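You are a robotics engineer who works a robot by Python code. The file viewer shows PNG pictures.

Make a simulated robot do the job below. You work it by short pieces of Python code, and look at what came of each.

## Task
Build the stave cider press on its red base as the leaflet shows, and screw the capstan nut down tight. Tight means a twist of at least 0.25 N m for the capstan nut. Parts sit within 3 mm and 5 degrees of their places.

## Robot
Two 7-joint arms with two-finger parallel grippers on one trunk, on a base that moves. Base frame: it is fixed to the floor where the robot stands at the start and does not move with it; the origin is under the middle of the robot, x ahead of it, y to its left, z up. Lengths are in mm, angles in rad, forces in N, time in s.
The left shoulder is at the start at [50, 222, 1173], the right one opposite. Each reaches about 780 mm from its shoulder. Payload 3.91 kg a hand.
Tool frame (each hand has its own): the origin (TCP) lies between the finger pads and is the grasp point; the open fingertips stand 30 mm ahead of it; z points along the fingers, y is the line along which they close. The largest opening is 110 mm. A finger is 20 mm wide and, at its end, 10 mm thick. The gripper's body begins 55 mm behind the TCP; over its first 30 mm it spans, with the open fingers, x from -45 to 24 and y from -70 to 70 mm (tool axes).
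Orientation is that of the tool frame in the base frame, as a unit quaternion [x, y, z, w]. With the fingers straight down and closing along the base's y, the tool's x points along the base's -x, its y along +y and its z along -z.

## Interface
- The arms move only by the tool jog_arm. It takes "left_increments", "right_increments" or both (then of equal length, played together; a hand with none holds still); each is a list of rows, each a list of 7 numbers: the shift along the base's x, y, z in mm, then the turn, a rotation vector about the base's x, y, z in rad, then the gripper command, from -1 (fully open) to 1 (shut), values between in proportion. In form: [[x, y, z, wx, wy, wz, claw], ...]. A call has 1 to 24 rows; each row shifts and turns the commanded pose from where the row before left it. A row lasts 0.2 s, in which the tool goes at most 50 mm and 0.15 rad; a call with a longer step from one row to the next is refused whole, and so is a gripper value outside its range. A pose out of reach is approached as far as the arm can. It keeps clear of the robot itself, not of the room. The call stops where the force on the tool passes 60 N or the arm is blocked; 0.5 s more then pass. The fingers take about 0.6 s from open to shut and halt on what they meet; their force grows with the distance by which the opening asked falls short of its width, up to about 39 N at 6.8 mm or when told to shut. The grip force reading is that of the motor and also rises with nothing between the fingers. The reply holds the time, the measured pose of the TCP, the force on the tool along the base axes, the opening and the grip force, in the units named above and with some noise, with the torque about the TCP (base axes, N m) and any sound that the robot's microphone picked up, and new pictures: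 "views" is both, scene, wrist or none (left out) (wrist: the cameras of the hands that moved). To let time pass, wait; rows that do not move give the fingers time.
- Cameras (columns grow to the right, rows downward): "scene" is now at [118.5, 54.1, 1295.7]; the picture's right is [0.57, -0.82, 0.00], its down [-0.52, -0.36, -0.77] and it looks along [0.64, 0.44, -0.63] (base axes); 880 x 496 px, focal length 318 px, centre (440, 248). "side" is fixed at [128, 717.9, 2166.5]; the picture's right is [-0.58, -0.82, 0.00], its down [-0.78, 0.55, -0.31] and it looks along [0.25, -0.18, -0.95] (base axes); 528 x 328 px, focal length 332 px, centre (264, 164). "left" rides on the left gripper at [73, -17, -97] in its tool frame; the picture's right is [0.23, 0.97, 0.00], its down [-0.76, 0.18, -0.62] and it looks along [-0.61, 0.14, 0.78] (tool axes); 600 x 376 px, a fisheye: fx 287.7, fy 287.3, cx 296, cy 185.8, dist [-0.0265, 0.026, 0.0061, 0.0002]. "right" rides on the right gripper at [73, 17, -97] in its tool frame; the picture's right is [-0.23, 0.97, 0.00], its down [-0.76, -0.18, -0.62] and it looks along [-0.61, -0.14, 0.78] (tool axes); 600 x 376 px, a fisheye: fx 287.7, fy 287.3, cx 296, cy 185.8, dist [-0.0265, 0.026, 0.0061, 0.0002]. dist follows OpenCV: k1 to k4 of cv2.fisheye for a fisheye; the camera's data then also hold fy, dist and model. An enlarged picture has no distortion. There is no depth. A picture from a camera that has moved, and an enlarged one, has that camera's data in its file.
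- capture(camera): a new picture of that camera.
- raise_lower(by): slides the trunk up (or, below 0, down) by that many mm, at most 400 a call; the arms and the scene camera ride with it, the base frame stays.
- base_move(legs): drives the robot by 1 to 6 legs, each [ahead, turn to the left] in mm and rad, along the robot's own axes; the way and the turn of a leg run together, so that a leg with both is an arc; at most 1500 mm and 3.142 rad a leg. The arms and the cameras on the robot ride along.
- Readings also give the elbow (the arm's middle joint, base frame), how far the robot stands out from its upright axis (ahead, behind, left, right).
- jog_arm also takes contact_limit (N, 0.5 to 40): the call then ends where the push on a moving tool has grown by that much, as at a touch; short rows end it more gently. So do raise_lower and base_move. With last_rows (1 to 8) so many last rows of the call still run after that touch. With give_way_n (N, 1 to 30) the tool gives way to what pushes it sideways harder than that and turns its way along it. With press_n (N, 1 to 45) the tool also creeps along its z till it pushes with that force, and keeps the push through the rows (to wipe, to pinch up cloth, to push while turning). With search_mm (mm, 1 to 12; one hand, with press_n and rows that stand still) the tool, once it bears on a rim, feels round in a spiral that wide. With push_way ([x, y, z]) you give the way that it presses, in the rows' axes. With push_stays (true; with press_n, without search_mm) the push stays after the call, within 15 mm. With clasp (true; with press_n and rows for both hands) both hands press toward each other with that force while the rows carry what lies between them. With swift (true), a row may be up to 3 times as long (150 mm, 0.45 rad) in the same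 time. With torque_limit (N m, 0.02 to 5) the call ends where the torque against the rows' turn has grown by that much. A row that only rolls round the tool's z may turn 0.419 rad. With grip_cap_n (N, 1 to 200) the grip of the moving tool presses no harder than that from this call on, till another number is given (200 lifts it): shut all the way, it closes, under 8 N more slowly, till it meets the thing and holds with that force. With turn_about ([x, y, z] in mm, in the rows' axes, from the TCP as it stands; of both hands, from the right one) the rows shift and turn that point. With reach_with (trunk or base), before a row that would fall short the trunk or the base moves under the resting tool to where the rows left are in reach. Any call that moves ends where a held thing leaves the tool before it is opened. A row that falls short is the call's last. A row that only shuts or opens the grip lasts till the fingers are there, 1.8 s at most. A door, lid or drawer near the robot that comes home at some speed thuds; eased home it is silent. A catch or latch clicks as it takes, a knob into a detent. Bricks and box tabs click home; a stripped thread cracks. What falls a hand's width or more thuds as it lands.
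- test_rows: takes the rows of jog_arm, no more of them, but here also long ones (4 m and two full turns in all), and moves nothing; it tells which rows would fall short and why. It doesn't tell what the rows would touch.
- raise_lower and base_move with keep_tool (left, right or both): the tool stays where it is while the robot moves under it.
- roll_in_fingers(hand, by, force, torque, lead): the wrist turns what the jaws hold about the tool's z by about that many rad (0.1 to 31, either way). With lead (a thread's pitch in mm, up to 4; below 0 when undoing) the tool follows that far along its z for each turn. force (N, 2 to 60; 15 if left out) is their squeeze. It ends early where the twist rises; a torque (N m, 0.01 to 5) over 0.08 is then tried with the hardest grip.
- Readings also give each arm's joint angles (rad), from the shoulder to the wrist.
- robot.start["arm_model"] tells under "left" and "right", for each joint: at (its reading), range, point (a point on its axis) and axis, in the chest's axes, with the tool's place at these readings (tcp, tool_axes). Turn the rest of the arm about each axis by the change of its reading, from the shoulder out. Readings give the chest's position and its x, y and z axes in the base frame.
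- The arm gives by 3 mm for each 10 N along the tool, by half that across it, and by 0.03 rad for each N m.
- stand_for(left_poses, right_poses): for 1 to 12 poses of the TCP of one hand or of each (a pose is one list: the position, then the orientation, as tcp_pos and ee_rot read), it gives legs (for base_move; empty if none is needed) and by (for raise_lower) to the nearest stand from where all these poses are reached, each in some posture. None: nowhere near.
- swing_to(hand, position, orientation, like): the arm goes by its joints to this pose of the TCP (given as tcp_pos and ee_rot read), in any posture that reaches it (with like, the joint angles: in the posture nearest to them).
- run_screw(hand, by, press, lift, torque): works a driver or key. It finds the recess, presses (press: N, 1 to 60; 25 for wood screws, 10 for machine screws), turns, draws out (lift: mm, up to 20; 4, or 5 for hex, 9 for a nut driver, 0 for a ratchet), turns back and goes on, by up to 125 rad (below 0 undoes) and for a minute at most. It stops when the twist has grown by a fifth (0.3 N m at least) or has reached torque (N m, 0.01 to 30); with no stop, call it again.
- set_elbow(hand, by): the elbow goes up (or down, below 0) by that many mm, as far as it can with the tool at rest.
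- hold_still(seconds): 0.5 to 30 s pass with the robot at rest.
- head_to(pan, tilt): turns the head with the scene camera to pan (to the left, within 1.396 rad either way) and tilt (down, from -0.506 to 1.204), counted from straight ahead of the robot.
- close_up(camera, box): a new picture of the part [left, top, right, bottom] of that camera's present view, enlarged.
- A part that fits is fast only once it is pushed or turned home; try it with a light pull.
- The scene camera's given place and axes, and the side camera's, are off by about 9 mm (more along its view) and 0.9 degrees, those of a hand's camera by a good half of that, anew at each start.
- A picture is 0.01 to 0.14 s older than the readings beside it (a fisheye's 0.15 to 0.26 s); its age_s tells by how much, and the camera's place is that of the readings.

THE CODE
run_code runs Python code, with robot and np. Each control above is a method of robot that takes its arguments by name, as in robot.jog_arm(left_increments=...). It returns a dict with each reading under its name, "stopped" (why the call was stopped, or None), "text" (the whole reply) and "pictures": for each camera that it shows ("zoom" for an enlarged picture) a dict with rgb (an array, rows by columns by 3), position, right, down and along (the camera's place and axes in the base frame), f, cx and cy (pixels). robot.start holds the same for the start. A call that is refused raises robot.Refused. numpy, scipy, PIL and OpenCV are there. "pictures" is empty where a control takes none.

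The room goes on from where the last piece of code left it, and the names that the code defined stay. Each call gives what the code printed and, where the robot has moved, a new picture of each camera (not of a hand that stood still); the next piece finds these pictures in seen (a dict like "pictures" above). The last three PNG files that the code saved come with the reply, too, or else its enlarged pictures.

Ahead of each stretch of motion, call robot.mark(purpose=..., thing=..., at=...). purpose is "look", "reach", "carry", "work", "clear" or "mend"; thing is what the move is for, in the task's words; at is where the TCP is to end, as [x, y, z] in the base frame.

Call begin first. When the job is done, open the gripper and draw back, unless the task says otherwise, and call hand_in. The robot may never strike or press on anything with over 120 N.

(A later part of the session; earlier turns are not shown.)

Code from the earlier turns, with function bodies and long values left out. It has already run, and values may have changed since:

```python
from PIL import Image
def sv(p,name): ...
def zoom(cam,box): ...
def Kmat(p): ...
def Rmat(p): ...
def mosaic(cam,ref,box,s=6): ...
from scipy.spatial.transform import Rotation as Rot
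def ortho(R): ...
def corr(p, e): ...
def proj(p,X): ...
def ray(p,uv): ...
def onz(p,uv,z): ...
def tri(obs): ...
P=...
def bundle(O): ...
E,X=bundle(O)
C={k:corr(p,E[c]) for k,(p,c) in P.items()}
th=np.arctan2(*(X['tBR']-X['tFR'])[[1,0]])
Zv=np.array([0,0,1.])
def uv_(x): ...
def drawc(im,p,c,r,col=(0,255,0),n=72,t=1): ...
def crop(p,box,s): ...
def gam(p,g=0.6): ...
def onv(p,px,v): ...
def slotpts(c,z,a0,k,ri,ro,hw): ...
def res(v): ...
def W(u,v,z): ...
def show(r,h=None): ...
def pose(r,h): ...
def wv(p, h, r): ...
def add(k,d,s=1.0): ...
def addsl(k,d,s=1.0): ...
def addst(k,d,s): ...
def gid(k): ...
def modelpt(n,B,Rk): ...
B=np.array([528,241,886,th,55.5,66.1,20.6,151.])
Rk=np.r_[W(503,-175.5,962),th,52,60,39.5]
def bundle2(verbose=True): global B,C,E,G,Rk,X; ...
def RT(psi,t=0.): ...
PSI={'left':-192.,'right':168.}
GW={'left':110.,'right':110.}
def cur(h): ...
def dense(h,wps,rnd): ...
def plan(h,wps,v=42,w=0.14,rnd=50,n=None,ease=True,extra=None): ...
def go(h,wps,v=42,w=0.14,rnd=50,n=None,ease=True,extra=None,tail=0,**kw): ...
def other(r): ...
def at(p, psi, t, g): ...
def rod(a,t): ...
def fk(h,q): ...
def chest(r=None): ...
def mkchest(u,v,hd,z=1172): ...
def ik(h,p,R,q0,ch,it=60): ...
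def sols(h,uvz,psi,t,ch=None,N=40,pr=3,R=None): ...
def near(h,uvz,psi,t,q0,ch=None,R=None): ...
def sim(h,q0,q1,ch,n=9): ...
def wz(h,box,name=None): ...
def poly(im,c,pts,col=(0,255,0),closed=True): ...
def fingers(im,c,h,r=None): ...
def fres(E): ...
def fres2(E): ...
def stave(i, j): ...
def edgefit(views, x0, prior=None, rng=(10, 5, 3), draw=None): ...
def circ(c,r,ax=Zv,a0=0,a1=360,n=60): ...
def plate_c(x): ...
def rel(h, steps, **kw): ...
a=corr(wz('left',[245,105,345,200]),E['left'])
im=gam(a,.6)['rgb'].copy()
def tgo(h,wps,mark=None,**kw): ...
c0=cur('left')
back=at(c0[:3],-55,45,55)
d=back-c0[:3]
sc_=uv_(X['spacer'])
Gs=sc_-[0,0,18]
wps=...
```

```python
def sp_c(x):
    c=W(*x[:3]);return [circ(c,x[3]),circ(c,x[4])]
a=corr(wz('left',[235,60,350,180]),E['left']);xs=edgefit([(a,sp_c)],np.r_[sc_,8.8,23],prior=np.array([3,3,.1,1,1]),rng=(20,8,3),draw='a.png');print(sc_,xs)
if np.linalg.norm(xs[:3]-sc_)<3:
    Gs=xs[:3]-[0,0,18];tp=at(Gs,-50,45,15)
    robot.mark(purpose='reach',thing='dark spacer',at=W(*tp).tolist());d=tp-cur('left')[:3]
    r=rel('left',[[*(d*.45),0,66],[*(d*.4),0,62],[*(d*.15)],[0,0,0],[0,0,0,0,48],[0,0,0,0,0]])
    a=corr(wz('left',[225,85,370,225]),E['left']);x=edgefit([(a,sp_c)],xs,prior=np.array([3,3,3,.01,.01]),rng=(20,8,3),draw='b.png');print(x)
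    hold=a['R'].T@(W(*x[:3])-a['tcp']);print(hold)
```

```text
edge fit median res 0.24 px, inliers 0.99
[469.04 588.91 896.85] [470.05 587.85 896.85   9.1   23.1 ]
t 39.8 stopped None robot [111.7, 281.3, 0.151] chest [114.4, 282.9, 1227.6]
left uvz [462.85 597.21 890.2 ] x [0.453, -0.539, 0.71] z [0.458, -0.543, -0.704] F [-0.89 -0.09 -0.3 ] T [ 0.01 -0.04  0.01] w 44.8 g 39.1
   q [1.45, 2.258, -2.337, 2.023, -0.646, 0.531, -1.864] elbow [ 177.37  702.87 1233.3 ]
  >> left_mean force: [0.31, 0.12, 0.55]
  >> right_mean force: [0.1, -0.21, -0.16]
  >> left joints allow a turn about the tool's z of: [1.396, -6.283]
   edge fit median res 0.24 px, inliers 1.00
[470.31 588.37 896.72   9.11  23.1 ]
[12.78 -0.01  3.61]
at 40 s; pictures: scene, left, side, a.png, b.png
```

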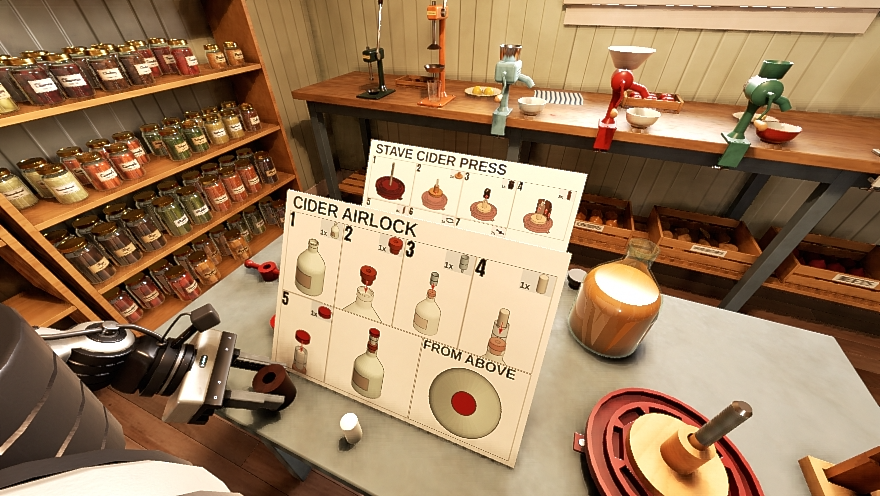

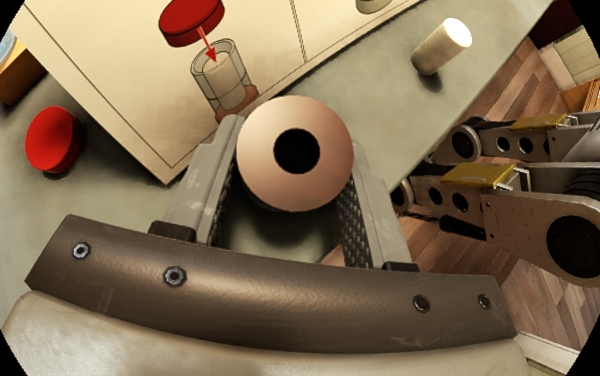

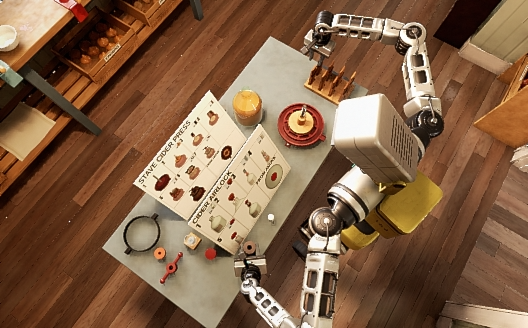

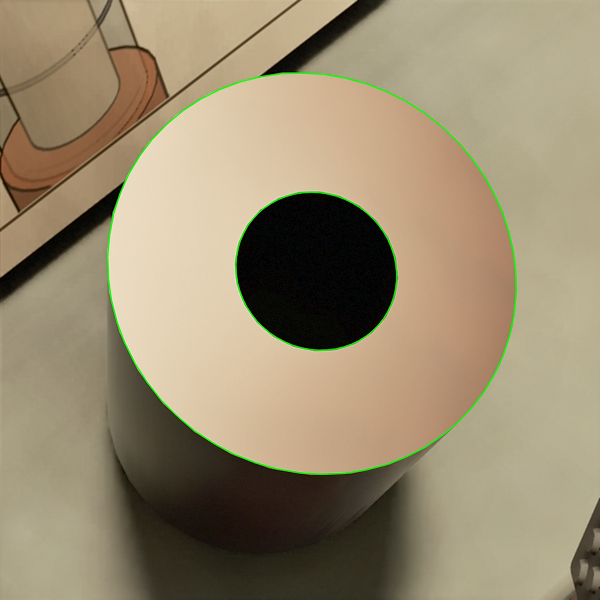

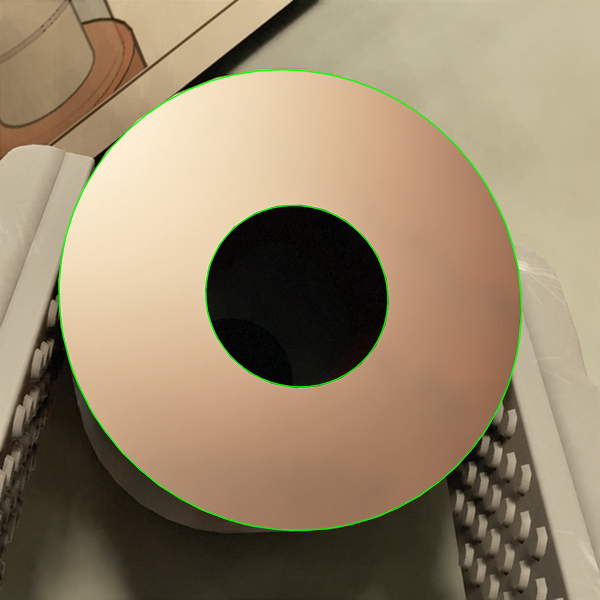

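```python
bundle2(False)
sp=uv_(modelpt('spin',B,Rk));tp=sp+[0,0,60+14]-uv_(RT(-58,45.2).apply(hold));print(tp)
wps=[[465,600,990,-50,45.2,0],[592,495,1165,-52,45.2,0],[597,220,1165,-58,45.2,0],[tp[0],tp[1],1150,-58,45.2,0],[*tp,-58,45.2,0]]
r=tgo('left',wps,('carry','dark spacer'),v=46,rnd=[50,90,80,40])
a=corr(wz('left',[225,85,370,225]),E['left']);x=edgefit([(a,sp_c)],np.r_[uv_(a['tcp']+a['R']@hold),xs[3:]],prior=np.array([3,3,3,.01,.01]),rng=(20,8,3),draw='b.png');print(x,sp)
```

```text
rms 0.5958728883730209 max 4.461668918320925
base [584.03  46.09 885.41] 0.5571174419852787 [ 55.53  66.3   20.57 152.05] sd [0.34 0.33 0.55]
rack [ 509.08 -169.71  962.49] 0.5526533140879437 [51.94 60.02 39.12] sd [0.42 0.45 0.58]
side [ 0.56  0.93 -5.3 ] [-0.18  0.28  0.06] sd [1.94 1.98 1.08] [0.08 0.08 0.04]
scene [-3.5  -2.41 11.32] [-0.26  0.31  0.33] sd [0.61 0.65 0.49] [0.07 0.05 0.06]
left [ 2.41 -0.74  7.92] [ 0.05  0.07 -0.2 ] sd [0.28 0.32 0.38] [0.09 0.07 0.07]
right [ 7.48 -3.78 -3.06] [ 0.36 -0.21  0.41] sd [0.35 0.35 0.45] [0.1  0.09 0.08]
[ 577.88   55.9  1104.93]
19 every row is in reach
19 rows
t 44.6 stopped None robot [111.7, 281.3, 0.151] chest [114.5, 282.9, 1227.7]
left uvz [ 578.09   54.07 1105.9 ] x [0.376, -0.596, 0.71] z [0.376, -0.602, -0.704] F [-0.6   0.12 -0.5 ] T [-0.    0.02  0.01] w 45.0 g 38.8
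   q [1.251, 0.257, -1.241, 2.072, -2.353, 1.421, 0.869] elbow [ 588.04  430.65 1141.4 ]
  >> left joints allow a turn about the tool's z of: [5.411, -2.793]
   edge fit median res 0.28 px, inliers 0.94
[ 584.22   44.42 1112.37    9.14   23.1 ] [ 584.03   46.09 1037.46]
at 45 s; pictures: scene, left, side, b.png
```

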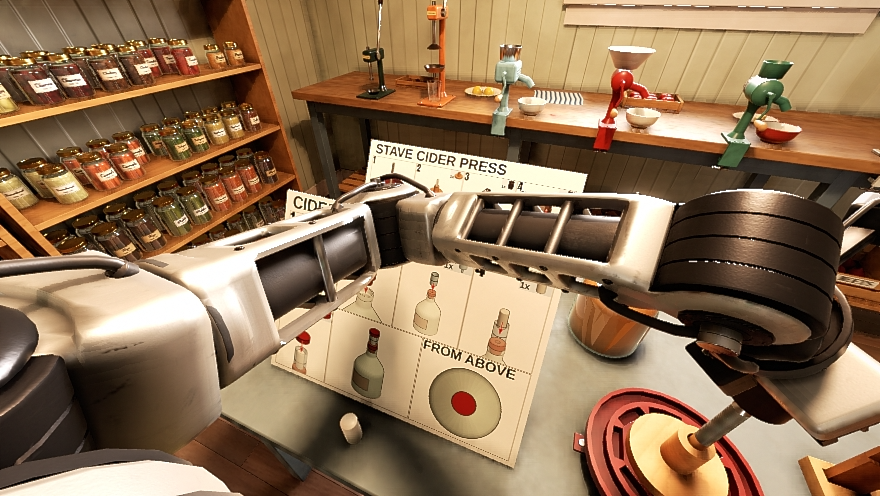

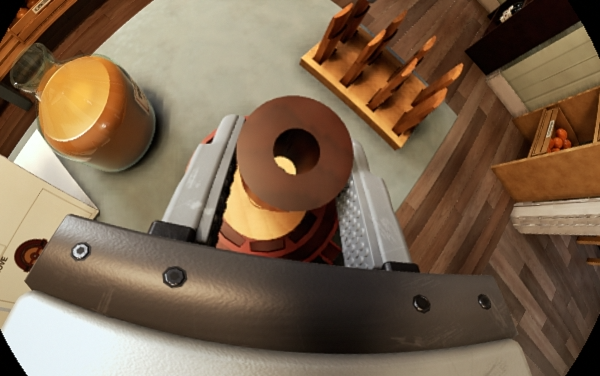

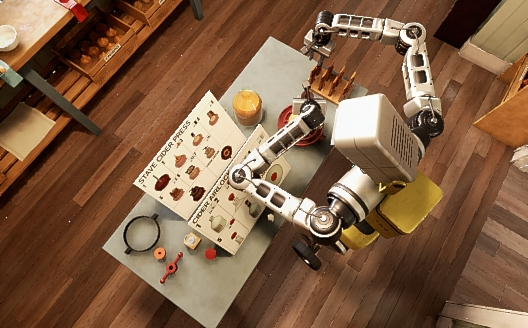

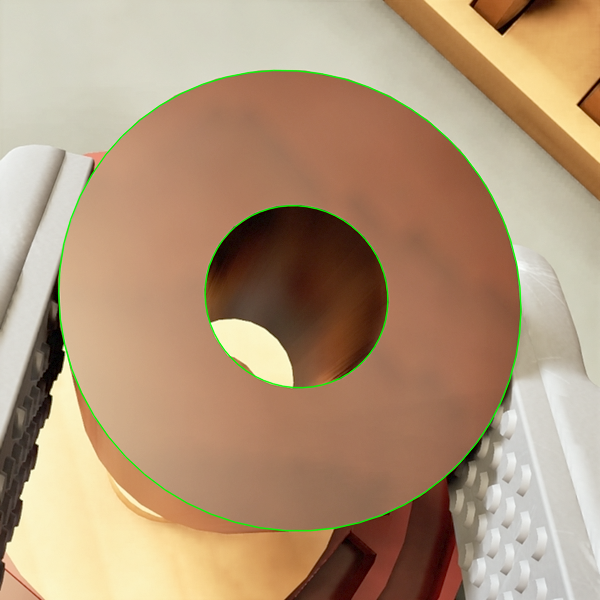

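```python
robot.mark(purpose='carry',thing='dark spacer',at=W(578,55.7,1004).tolist())
r=rel('left',[[0,1.5,-6],[0,0,-24],[0,0,-35],[0,0,-32],[0,0,-3],[0,0,-2],[0,0,-2],[0,0,-2]],contact_limit=6)
```

```text
t 49.5 stopped None robot [111.7, 281.3, 0.151] chest [114.4, 282.5, 1227.0]
left uvz [ 578.66   56.74 1000.  ] x [0.374, -0.596, 0.711] z [0.374, -0.604, -0.704] F [-0.22  0.83  2.7 ] T [0.06 0.04 0.01] w 45.0 g 39.1
   q [1.059, 0.318, -1.419, 2.026, -2.608, 1.223, 0.881] elbow [ 563.17  451.19 1090.4 ]
  >> left joints allow a turn about the tool's z of: [5.411, -2.618]
at 50 s; pictures: scene, left, side
```

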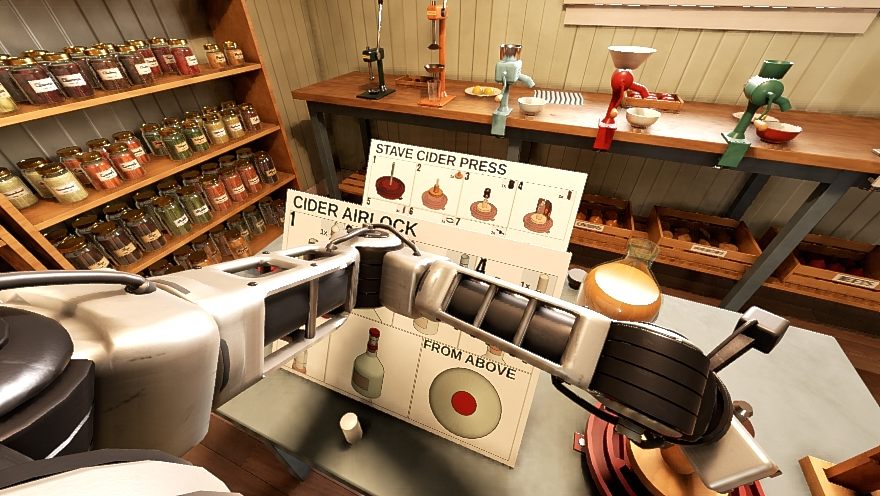

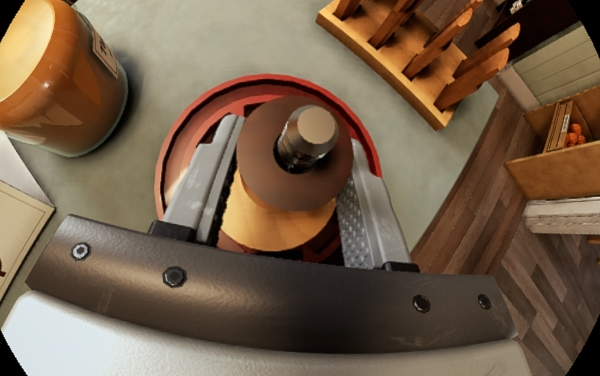

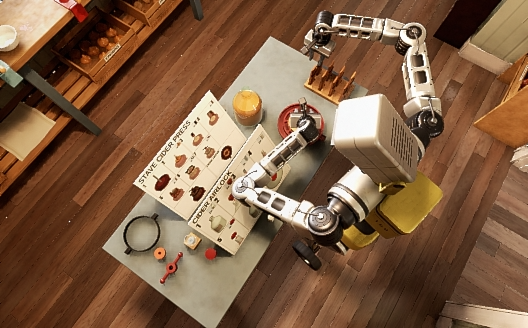

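```python
a=corr(wz('left',[225,85,370,225],'L12'),E['left']);x0=uv_(a['tcp']+a['R']@hold)
x=edgefit([(a,lambda x:[circ(W(*x[:3]),23.1),circ(W(*x[3:6]),x[6])])],np.r_[x0,sp,5.4],prior=np.array([3,3,3,3,3,.1,.5]),rng=(16,8,3),draw='b.png');print(x0,x,sp)
```

```text
edge fit median res 0.28 px, inliers 0.87
[ 584.81   46.96 1006.55] [ 584.8    47.09 1006.55  584.83   46.47 1037.46    5.43] [ 584.03   46.09 1037.46]
at 50 s; pictures: b.png
```

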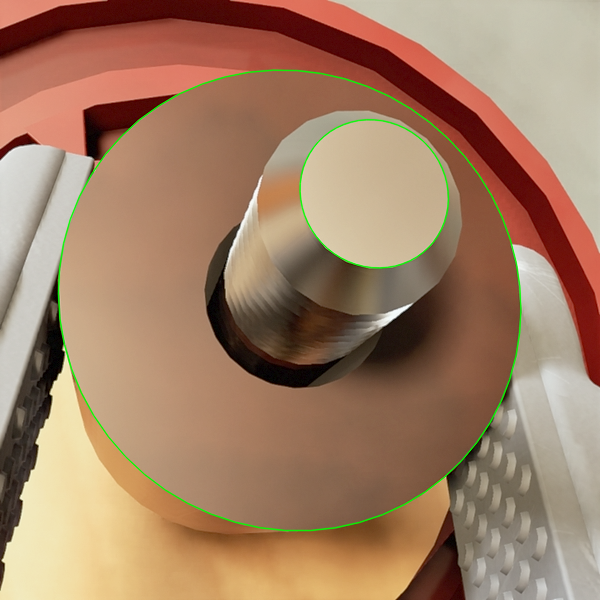

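```python
add('L12',{'spin':tuple(proj(a,W(*x[3:6])))},3)
c0=cur('left');back=at(c0[:3],-58,45,55)
robot.mark(purpose='clear',thing='dark spacer',at=W(570,470,1170).tolist())
r=rel('left',[[0,0,0,0,68]])
wps=[[*back,-58,43,68],[570,220,1140,-58,25,60],[570,470,1170,-58,0,45]]
r=tgo('left',wps,('clear','dark spacer'),v=46,rnd=[25,100])
robot.mark(purpose='look',thing='staves and red base',at=W(584,46,900).tolist())
r=robot.head_to(pan=-0.36,tilt=0.88);show(r)
```

```text
t 50.1 stopped None robot [111.7, 281.3, 0.151] chest [114.6, 282.4, 1226.8]
left uvz [577.27  56.73 998.6 ] x [0.375, -0.596, 0.71] z [0.374, -0.603, -0.704] F [0.29 0.21 0.5 ] T [ 0.02 -0.01 -0.01] w 67.9 g 0.1
   q [1.056, 0.318, -1.421, 2.025, -2.611, 1.22, 0.881] elbow [ 564.06  447.02 1084.8 ]
  >> left_mean force: [-0.28, -0.05, 1.0]
  >> right_mean force: [0.05, -0.15, 0.01]
  >> left joints allow a turn about the tool's z of: [5.411, -2.618]
12 every row is in reach
12 rows
t 53.0 stopped None robot [111.7, 281.3, 0.151] chest [114.7, 282.5, 1229.4]
left uvz [ 570.02  471.16 1169.  ] x [0.526, -0.85, -0.006] z [-0.005, 0.004, -1.0] F [ 0.23 -0.51  0.2 ] T [-0.01  0.    0.01] w 45.8 g 0.1
   q [1.389, 1.346, -0.859, 2.204, -1.267, 2.026, 0.11] elbow [ 440.06  697.07 1228.1 ]
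  >> left joints allow a turn about the tool's z of: [2.967, -2.793]
t 54.6 stopped None robot [111.7, 281.3, 0.151] chest [114.6, 282.5, 1229.4]
left uvz [ 569.97  470.75 1169.  ] x [0.526, -0.85, -0.004] z [-0.002, 0.004, -1.0] F [ 0.35  0.94 -0.3 ] T [ 0.    0.01 -0.03] w 45.8 g 0.0
   q [1.391, 1.344, -0.859, 2.206, -1.269, 2.026, 0.113] elbow [ 440.27  694.22 1230.9 ]
right uvz [ 662.13 -166.69 1038.9 ] x [-0.008, 1.0, -0.003] z [-0.0, -0.003, -1.0] F [-0.13  0.8   0.6 ] T [-0.02 -0.    0.01] w 33.0 g 0.0
   q [1.74, 0.777, -1.843, 1.346, -1.421, 1.452, -1.248] elbow [ 383.61 -239.86 1262.4 ]
at 55 s; pictures: scene, left, side
```

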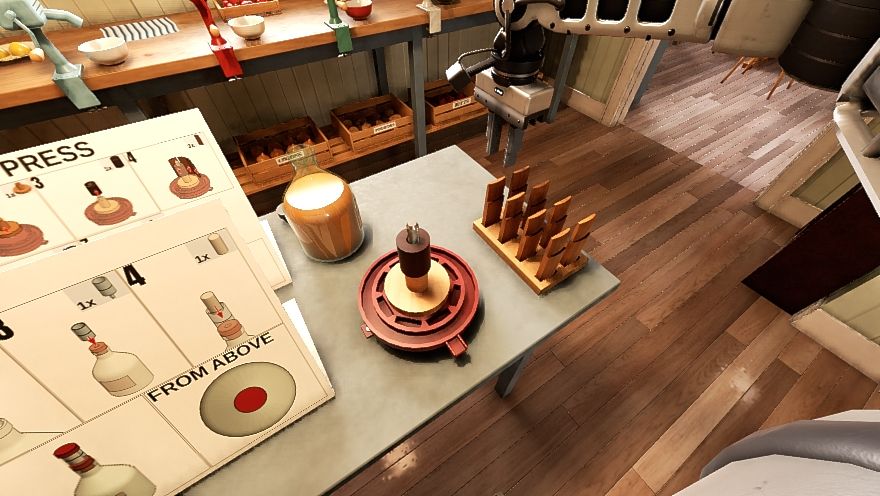

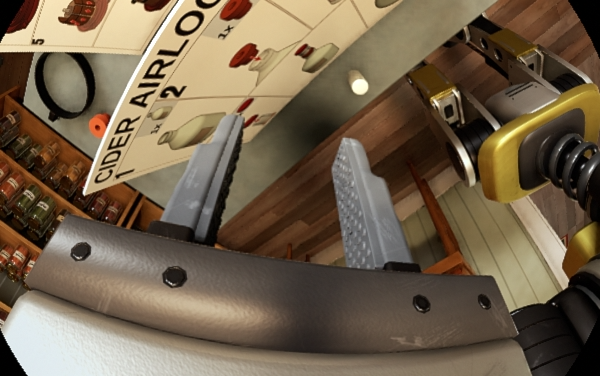

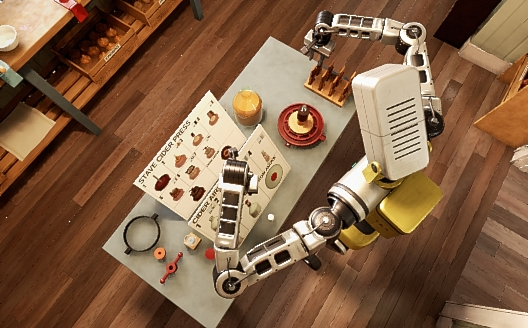

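```python
def slotpoly(k,dz=0):
    p=slotpts(B[:2],B[2]+dz,B[3],k,*B[4:7]);return p[[2,0,1,3]]
c=corr(zoom('scene',[345,215,495,365]),E['scene']);c=crop(c,[180,0,700,496],2);im=gam(c,.7)['rgb'].copy()
for k in range(8): poly(im,c,slotpoly(k),closed=False)
poly(im,c,circ(modelpt('spin',B,Rk),5.4));poly(im,c,circ(np.r_[B[:2],1006.5],23));poly(im,c,circ(np.r_[B[:2],950],23));Image.fromarray(im).save('a.png')
c=corr(zoom('scene',[465,120,605,300]),E['scene']);c=crop(c,[230,0,650,496],2.4);im=gam(c,.7)['rgb'].copy();fingers(im,c,'right')
for i in range(4):
    for j in range(2): poly(im,c,[modelpt(('st',i,j,m),B,Rk) for m in (0,1)])
Image.fromarray(im).save('b.png')
c=crop(C['c3'],[1000,340,1220,600],4);im=gam(c,.5)['rgb'].copy()
for dz in (0,-14,-18,-22): poly(im,c,slotpoly(2,dz)[2:],closed=False)
Image.fromarray(im).save('c.png')
```

```text
at 55 s; pictures: a.png, b.png, c.png
```

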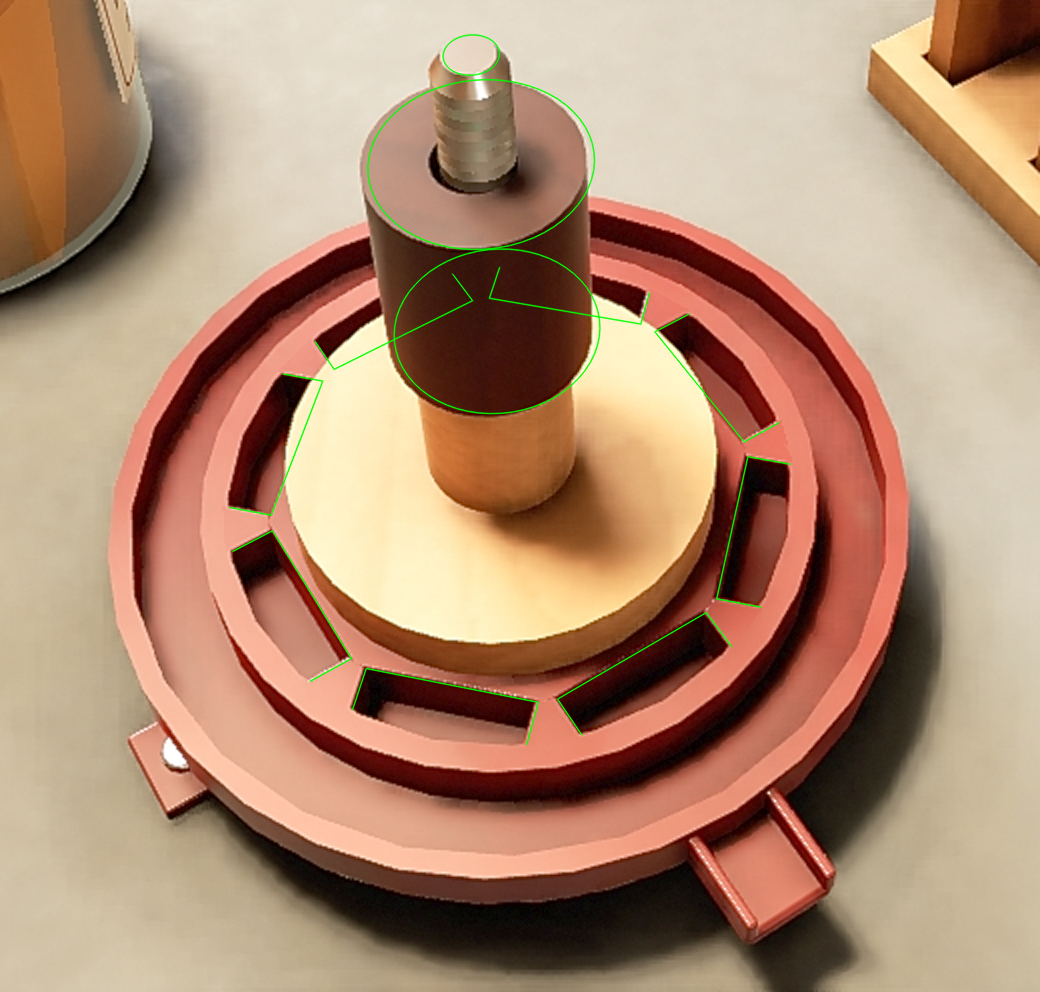

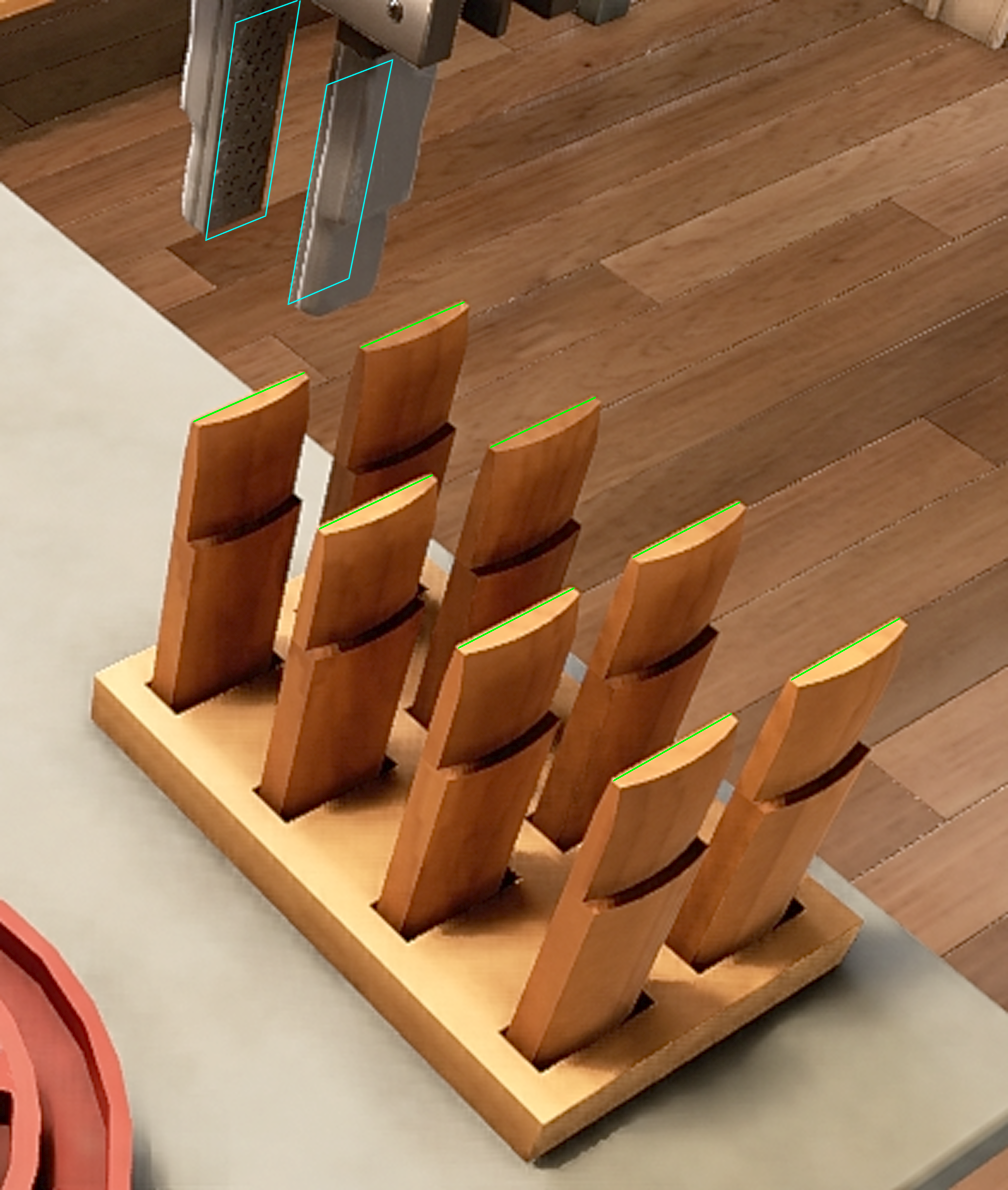

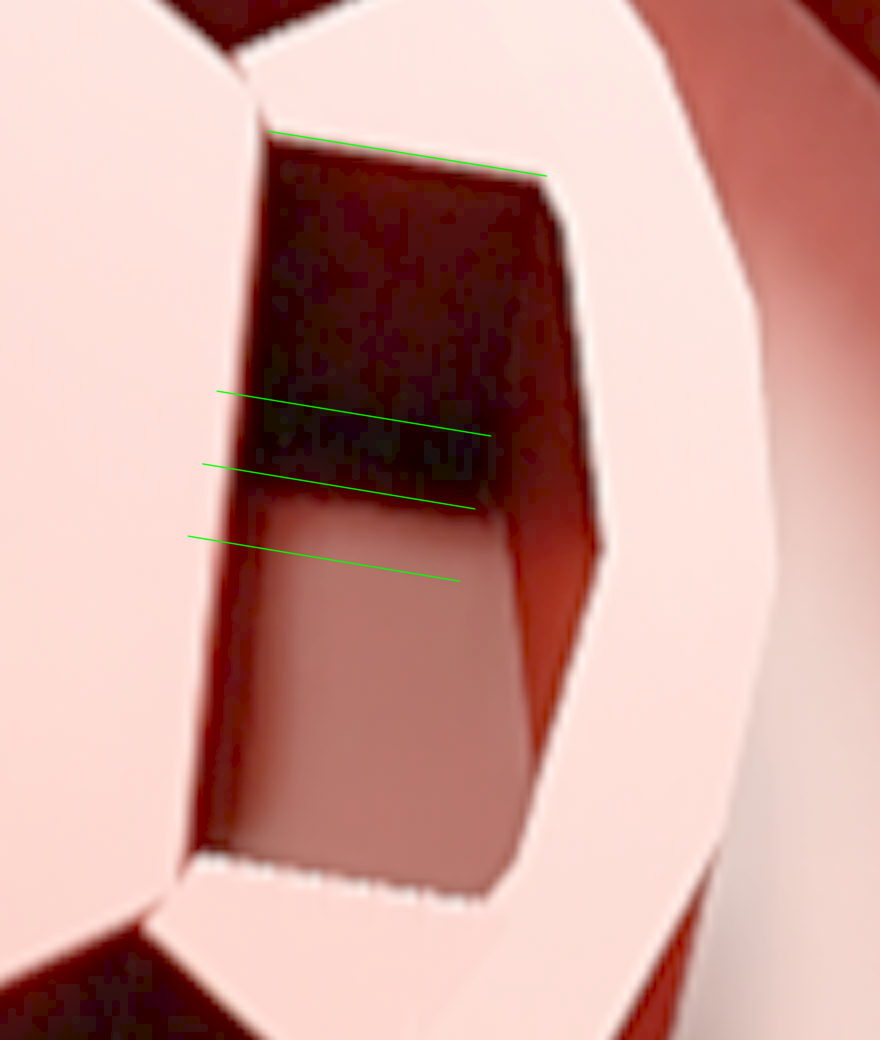

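```python
bundle2(False)
YAW=np.degrees(Rk[3]-th)
def grasp_stave(i,j):
    s=stave(i,j);tp=s+[0,0,2.5];c0=cur('right');d=tp-c0[:3];psi=(90 if c0[3]>0 else -90)+YAW
    robot.mark(purpose='reach',thing='stave',at=W(*tp).tolist())
    rows,Q=plan('right',[[tp[0],tp[1],tp[2]+min(35,-d[2]*.7),psi,0,28],[*tp,psi,0,24]],v=30,rnd=10)
    rows+=[[0,0,0,0,0,0,1-20/55],[0,0,0,0,0,0,1]]
    r=robot.jog_arm(right_increments=rows);GW['right']=0;show(r,'right');other(r);print(tp);return r
r=grasp_stave(3,0)
def stave_edges(o,n,zax=Zv,L=121):
    t=np.cross(zax,n);out=[]
    for s in (1,-1): out.append([o+s*19.55*t+a*n+b*zax for a,b in [(3.2,0),(0,0),(0,-L),(9.6,-L),(9.6,-40),(5.6,-40),(5.6,-17),(3.2,0)]])
    return out
c=corr(wz('right',[240,60,360,260]),E['right']);c=crop(c,[0,0,600,600],2);im=gam(c,.7)['rgb'].copy()
n0=-np.array([np.cos(Rk[3]),np.sin(Rk[3]),0])
for e in stave_edges(W(*stave(3,0))-4.5*n0,n0): poly(im,c,e)
Image.fromarray(im).save('a.png')
```

```text
rms 0.595247386895301 max 4.4572086315627075
base [584.23  46.15 885.36] 0.5667328773680891 [ 55.54  66.3   20.58 152.05] sd [0.31 0.31 0.55]
rack [ 509.29 -169.67  962.47] 0.5618261657118228 [51.94 60.02 39.12] sd [0.4  0.43 0.58]
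side [ 0.5   1.09 -5.29] [-0.19  0.28  0.07] sd [1.94 1.98 1.07] [0.08 0.08 0.04]
scene [-3.47 -2.49 11.44] [-0.25  0.31  0.34] sd [0.6  0.64 0.48] [0.07 0.05 0.06]
left [ 2.49 -0.73  7.94] [ 0.05  0.08 -0.19] sd [0.28 0.31 0.38] [0.09 0.07 0.07]
right [ 7.47 -3.82 -3.06] [ 0.37 -0.23  0.41] sd [0.35 0.35 0.45] [0.1  0.09 0.07]
t 56.5 stopped None robot [111.7, 281.3, 0.151] chest [114.6, 282.5, 1229.4]
right uvz [ 660.14 -169.15  966.9 ] x [-0.008, 1.0, -0.002] z [-0.003, -0.002, -1.0] F [-0.28 -0.75  0.3 ] T [ 0.01  0.01 -0.01] w 7.6 g 38.8
   q [1.597, 0.761, -1.868, 1.316, -1.482, 1.311, -1.253] elbow [ 391.38 -238.5  1228.8 ]
  >> left_mean force: [0.36, 0.41, -0.07]
  >> right_mean force: [-0.08, -0.57, -0.04]
  >> right joints allow a turn about the tool's z of: [4.189, -1.745]
[ 660.59 -168.14  964.97]
at 57 s; pictures: scene, right, side, a.png
```

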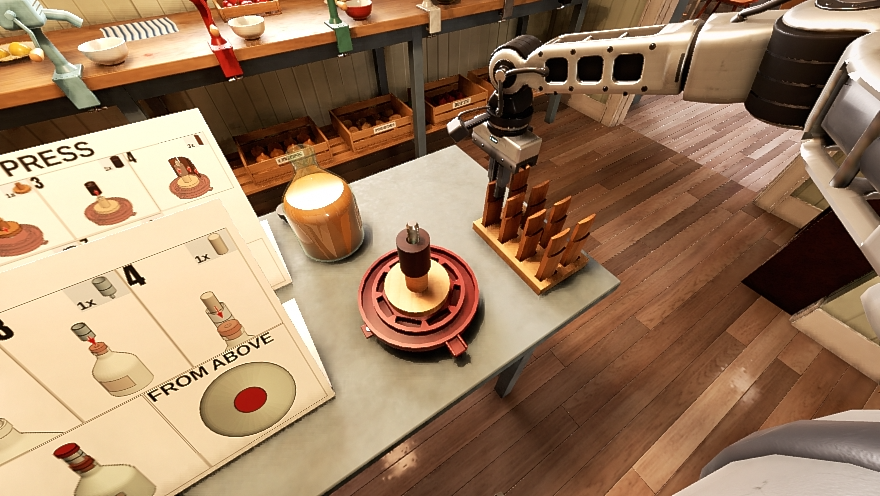

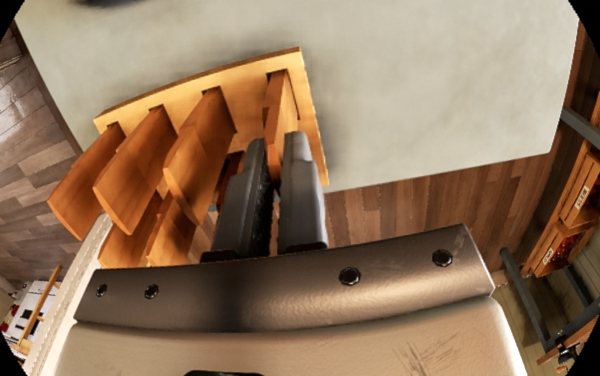

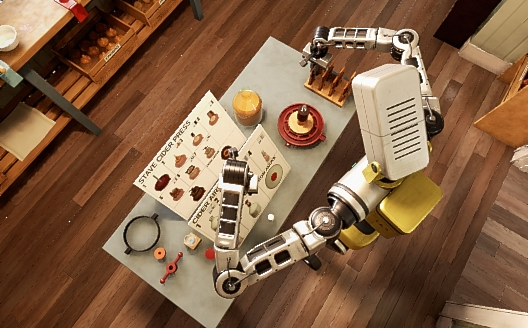

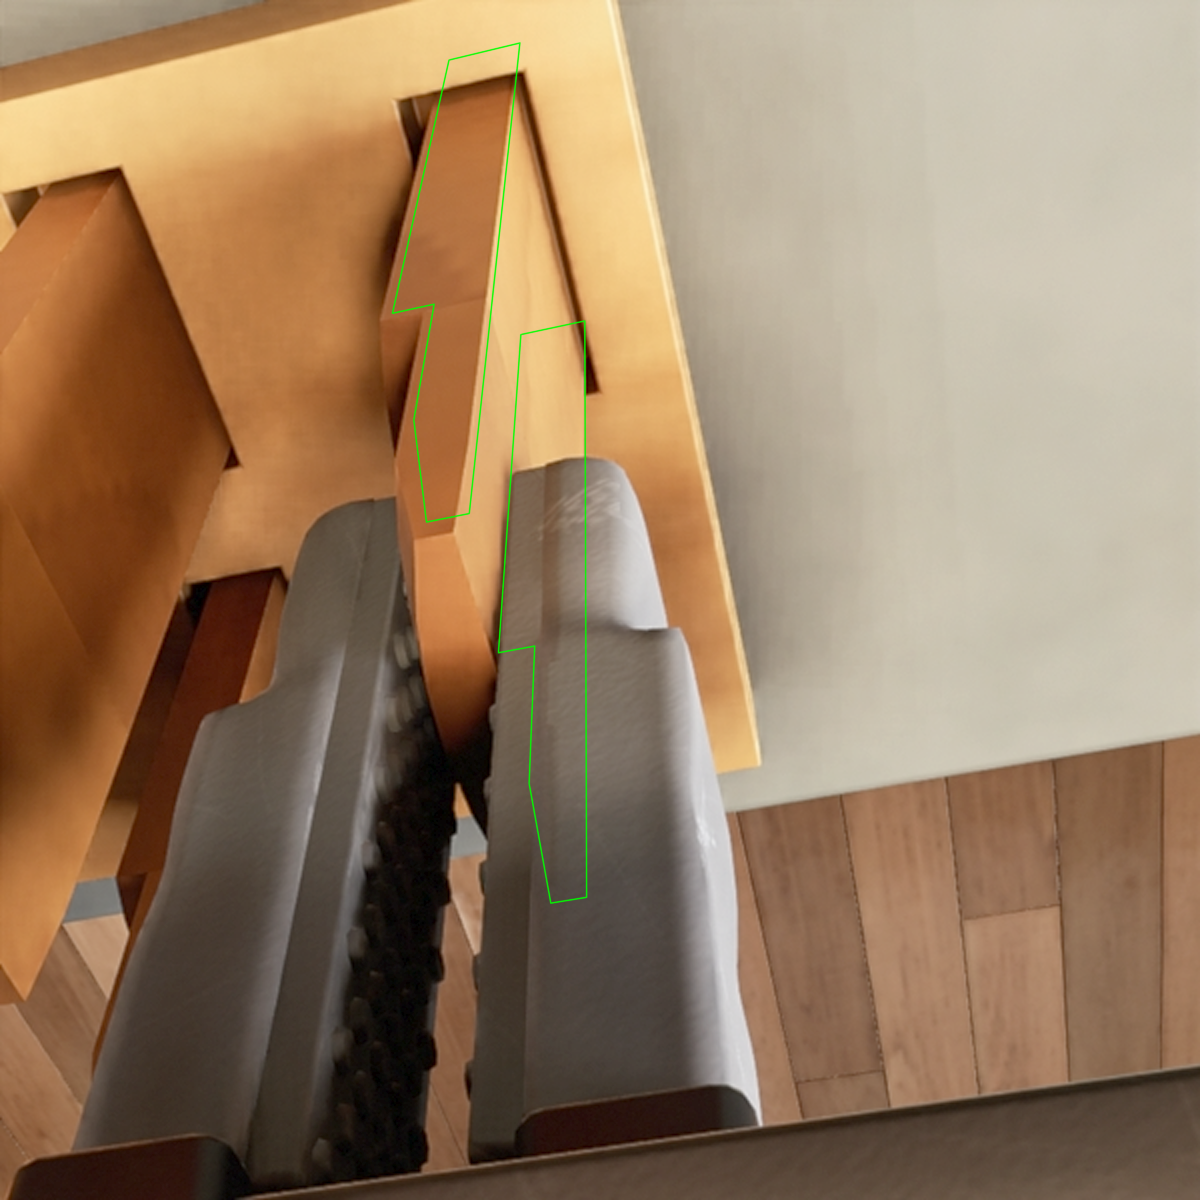

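```python
def slotframe(k):
    a=B[3]+np.pi+k*np.pi/4;n=np.array([np.cos(a),np.sin(a),0]);return n,np.cross(Zv,n)
def hoverpt(k,z,r=60.7): n,t=slotframe(k);p=uv_(B[:3]+r*n);p[2]=z;return p
c0=cur('right');ZG=c0[2];hp=hoverpt(4,ZG+44+9);ps=-90+YAW
wps=[[c0[0],c0[1],ZG+80,c0[3],0,0],[hp[0]+4,hp[1],ZG+85,ps,0,0],[*hp,ps,0,0]]
r=tgo('right',wps,('carry','stave'),v=45,w=0.149,rnd=[40,14])
```

```text
25 every row is in reach
25 rows
t 62.4 stopped None robot [111.7, 281.3, 0.151] chest [114.2, 282.0, 1226.9]
right uvz [ 646.72   44.57 1017.2 ] x [0.014, -1.0, 0.003] z [-0.005, -0.003, -1.0] F [ 0.73 -0.06 -0.4 ] T [0.   0.03 0.01] w 7.4 g 39.0
   q [1.822, 0.387, -1.984, 1.567, -1.325, 1.269, 2.436] elbow [ 459.23 -156.39 1288.2 ]
  >> right joints allow a turn about the tool's z of: [0.524, -5.411]
at 62 s; pictures: scene, right, side
```

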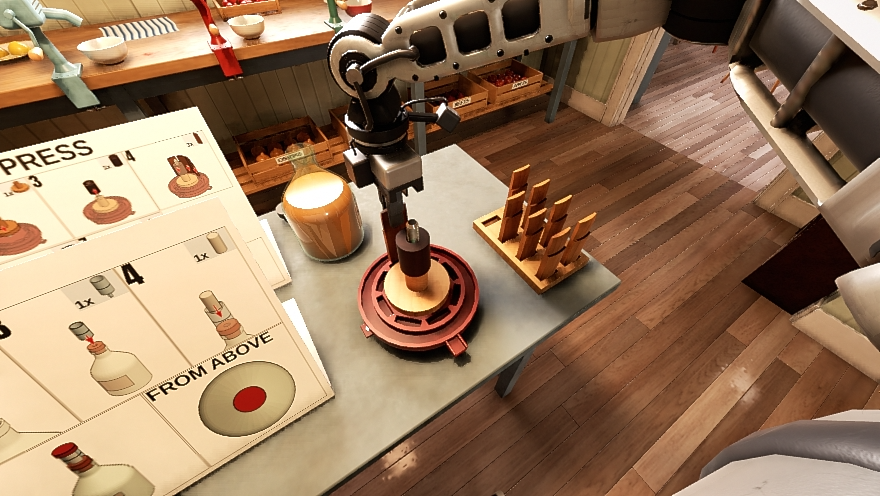

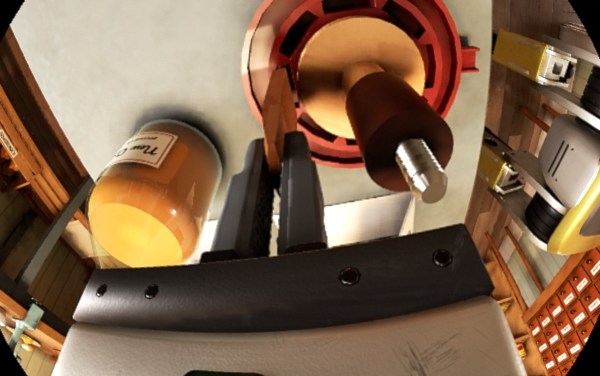

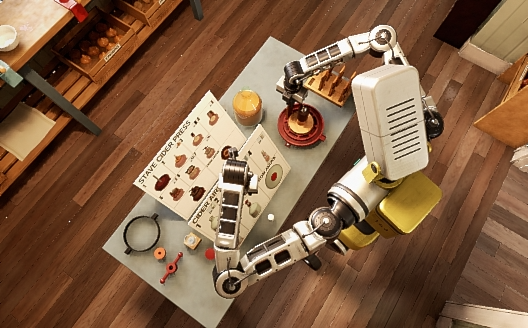

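```python
def stave_pose(c,x,sg):
    # x: [tool x offset, tool y offset, tool z of top, pitch, roll]; sg=+1 if the flat side faces the tool's +y
    Rm=c['R']@Rot.from_rotvec([x[4],x[3],0]).as_matrix();n=-sg*Rm[:,1];return c['tcp']+c['R']@np.array(x[:3])-4.5*n,n,-Rm[:,2]
c=corr(wz('right',[245,40,325,130]),E['right']);cA=c;c=crop(c,[0,0,600,600],2);im=gam(c,.55)['rgb'].copy();raw=im.copy()
xs0=np.array([0.3,0,4.4,0,0])
for e in stave_edges(*stave_pose(c,xs0,1)): poly(im,c,e)
for k in range(8): poly(im,c,slotpoly(k),(0,255,255),closed=False)
Image.fromarray(im).save('a.png');Image.fromarray(raw).save('b.png')
c=corr(wz('right',[245,0,440,190]),E['right']);cB=c;c=crop(c,[0,0,600,600],2);im=gam(c,.55)['rgb'].copy()
for k in range(8): poly(im,c,slotpoly(k),(0,255,255),closed=False)
Image.fromarray(im).save('c.png')
```

```text
at 62 s; pictures: a.png, b.png, c.png
```

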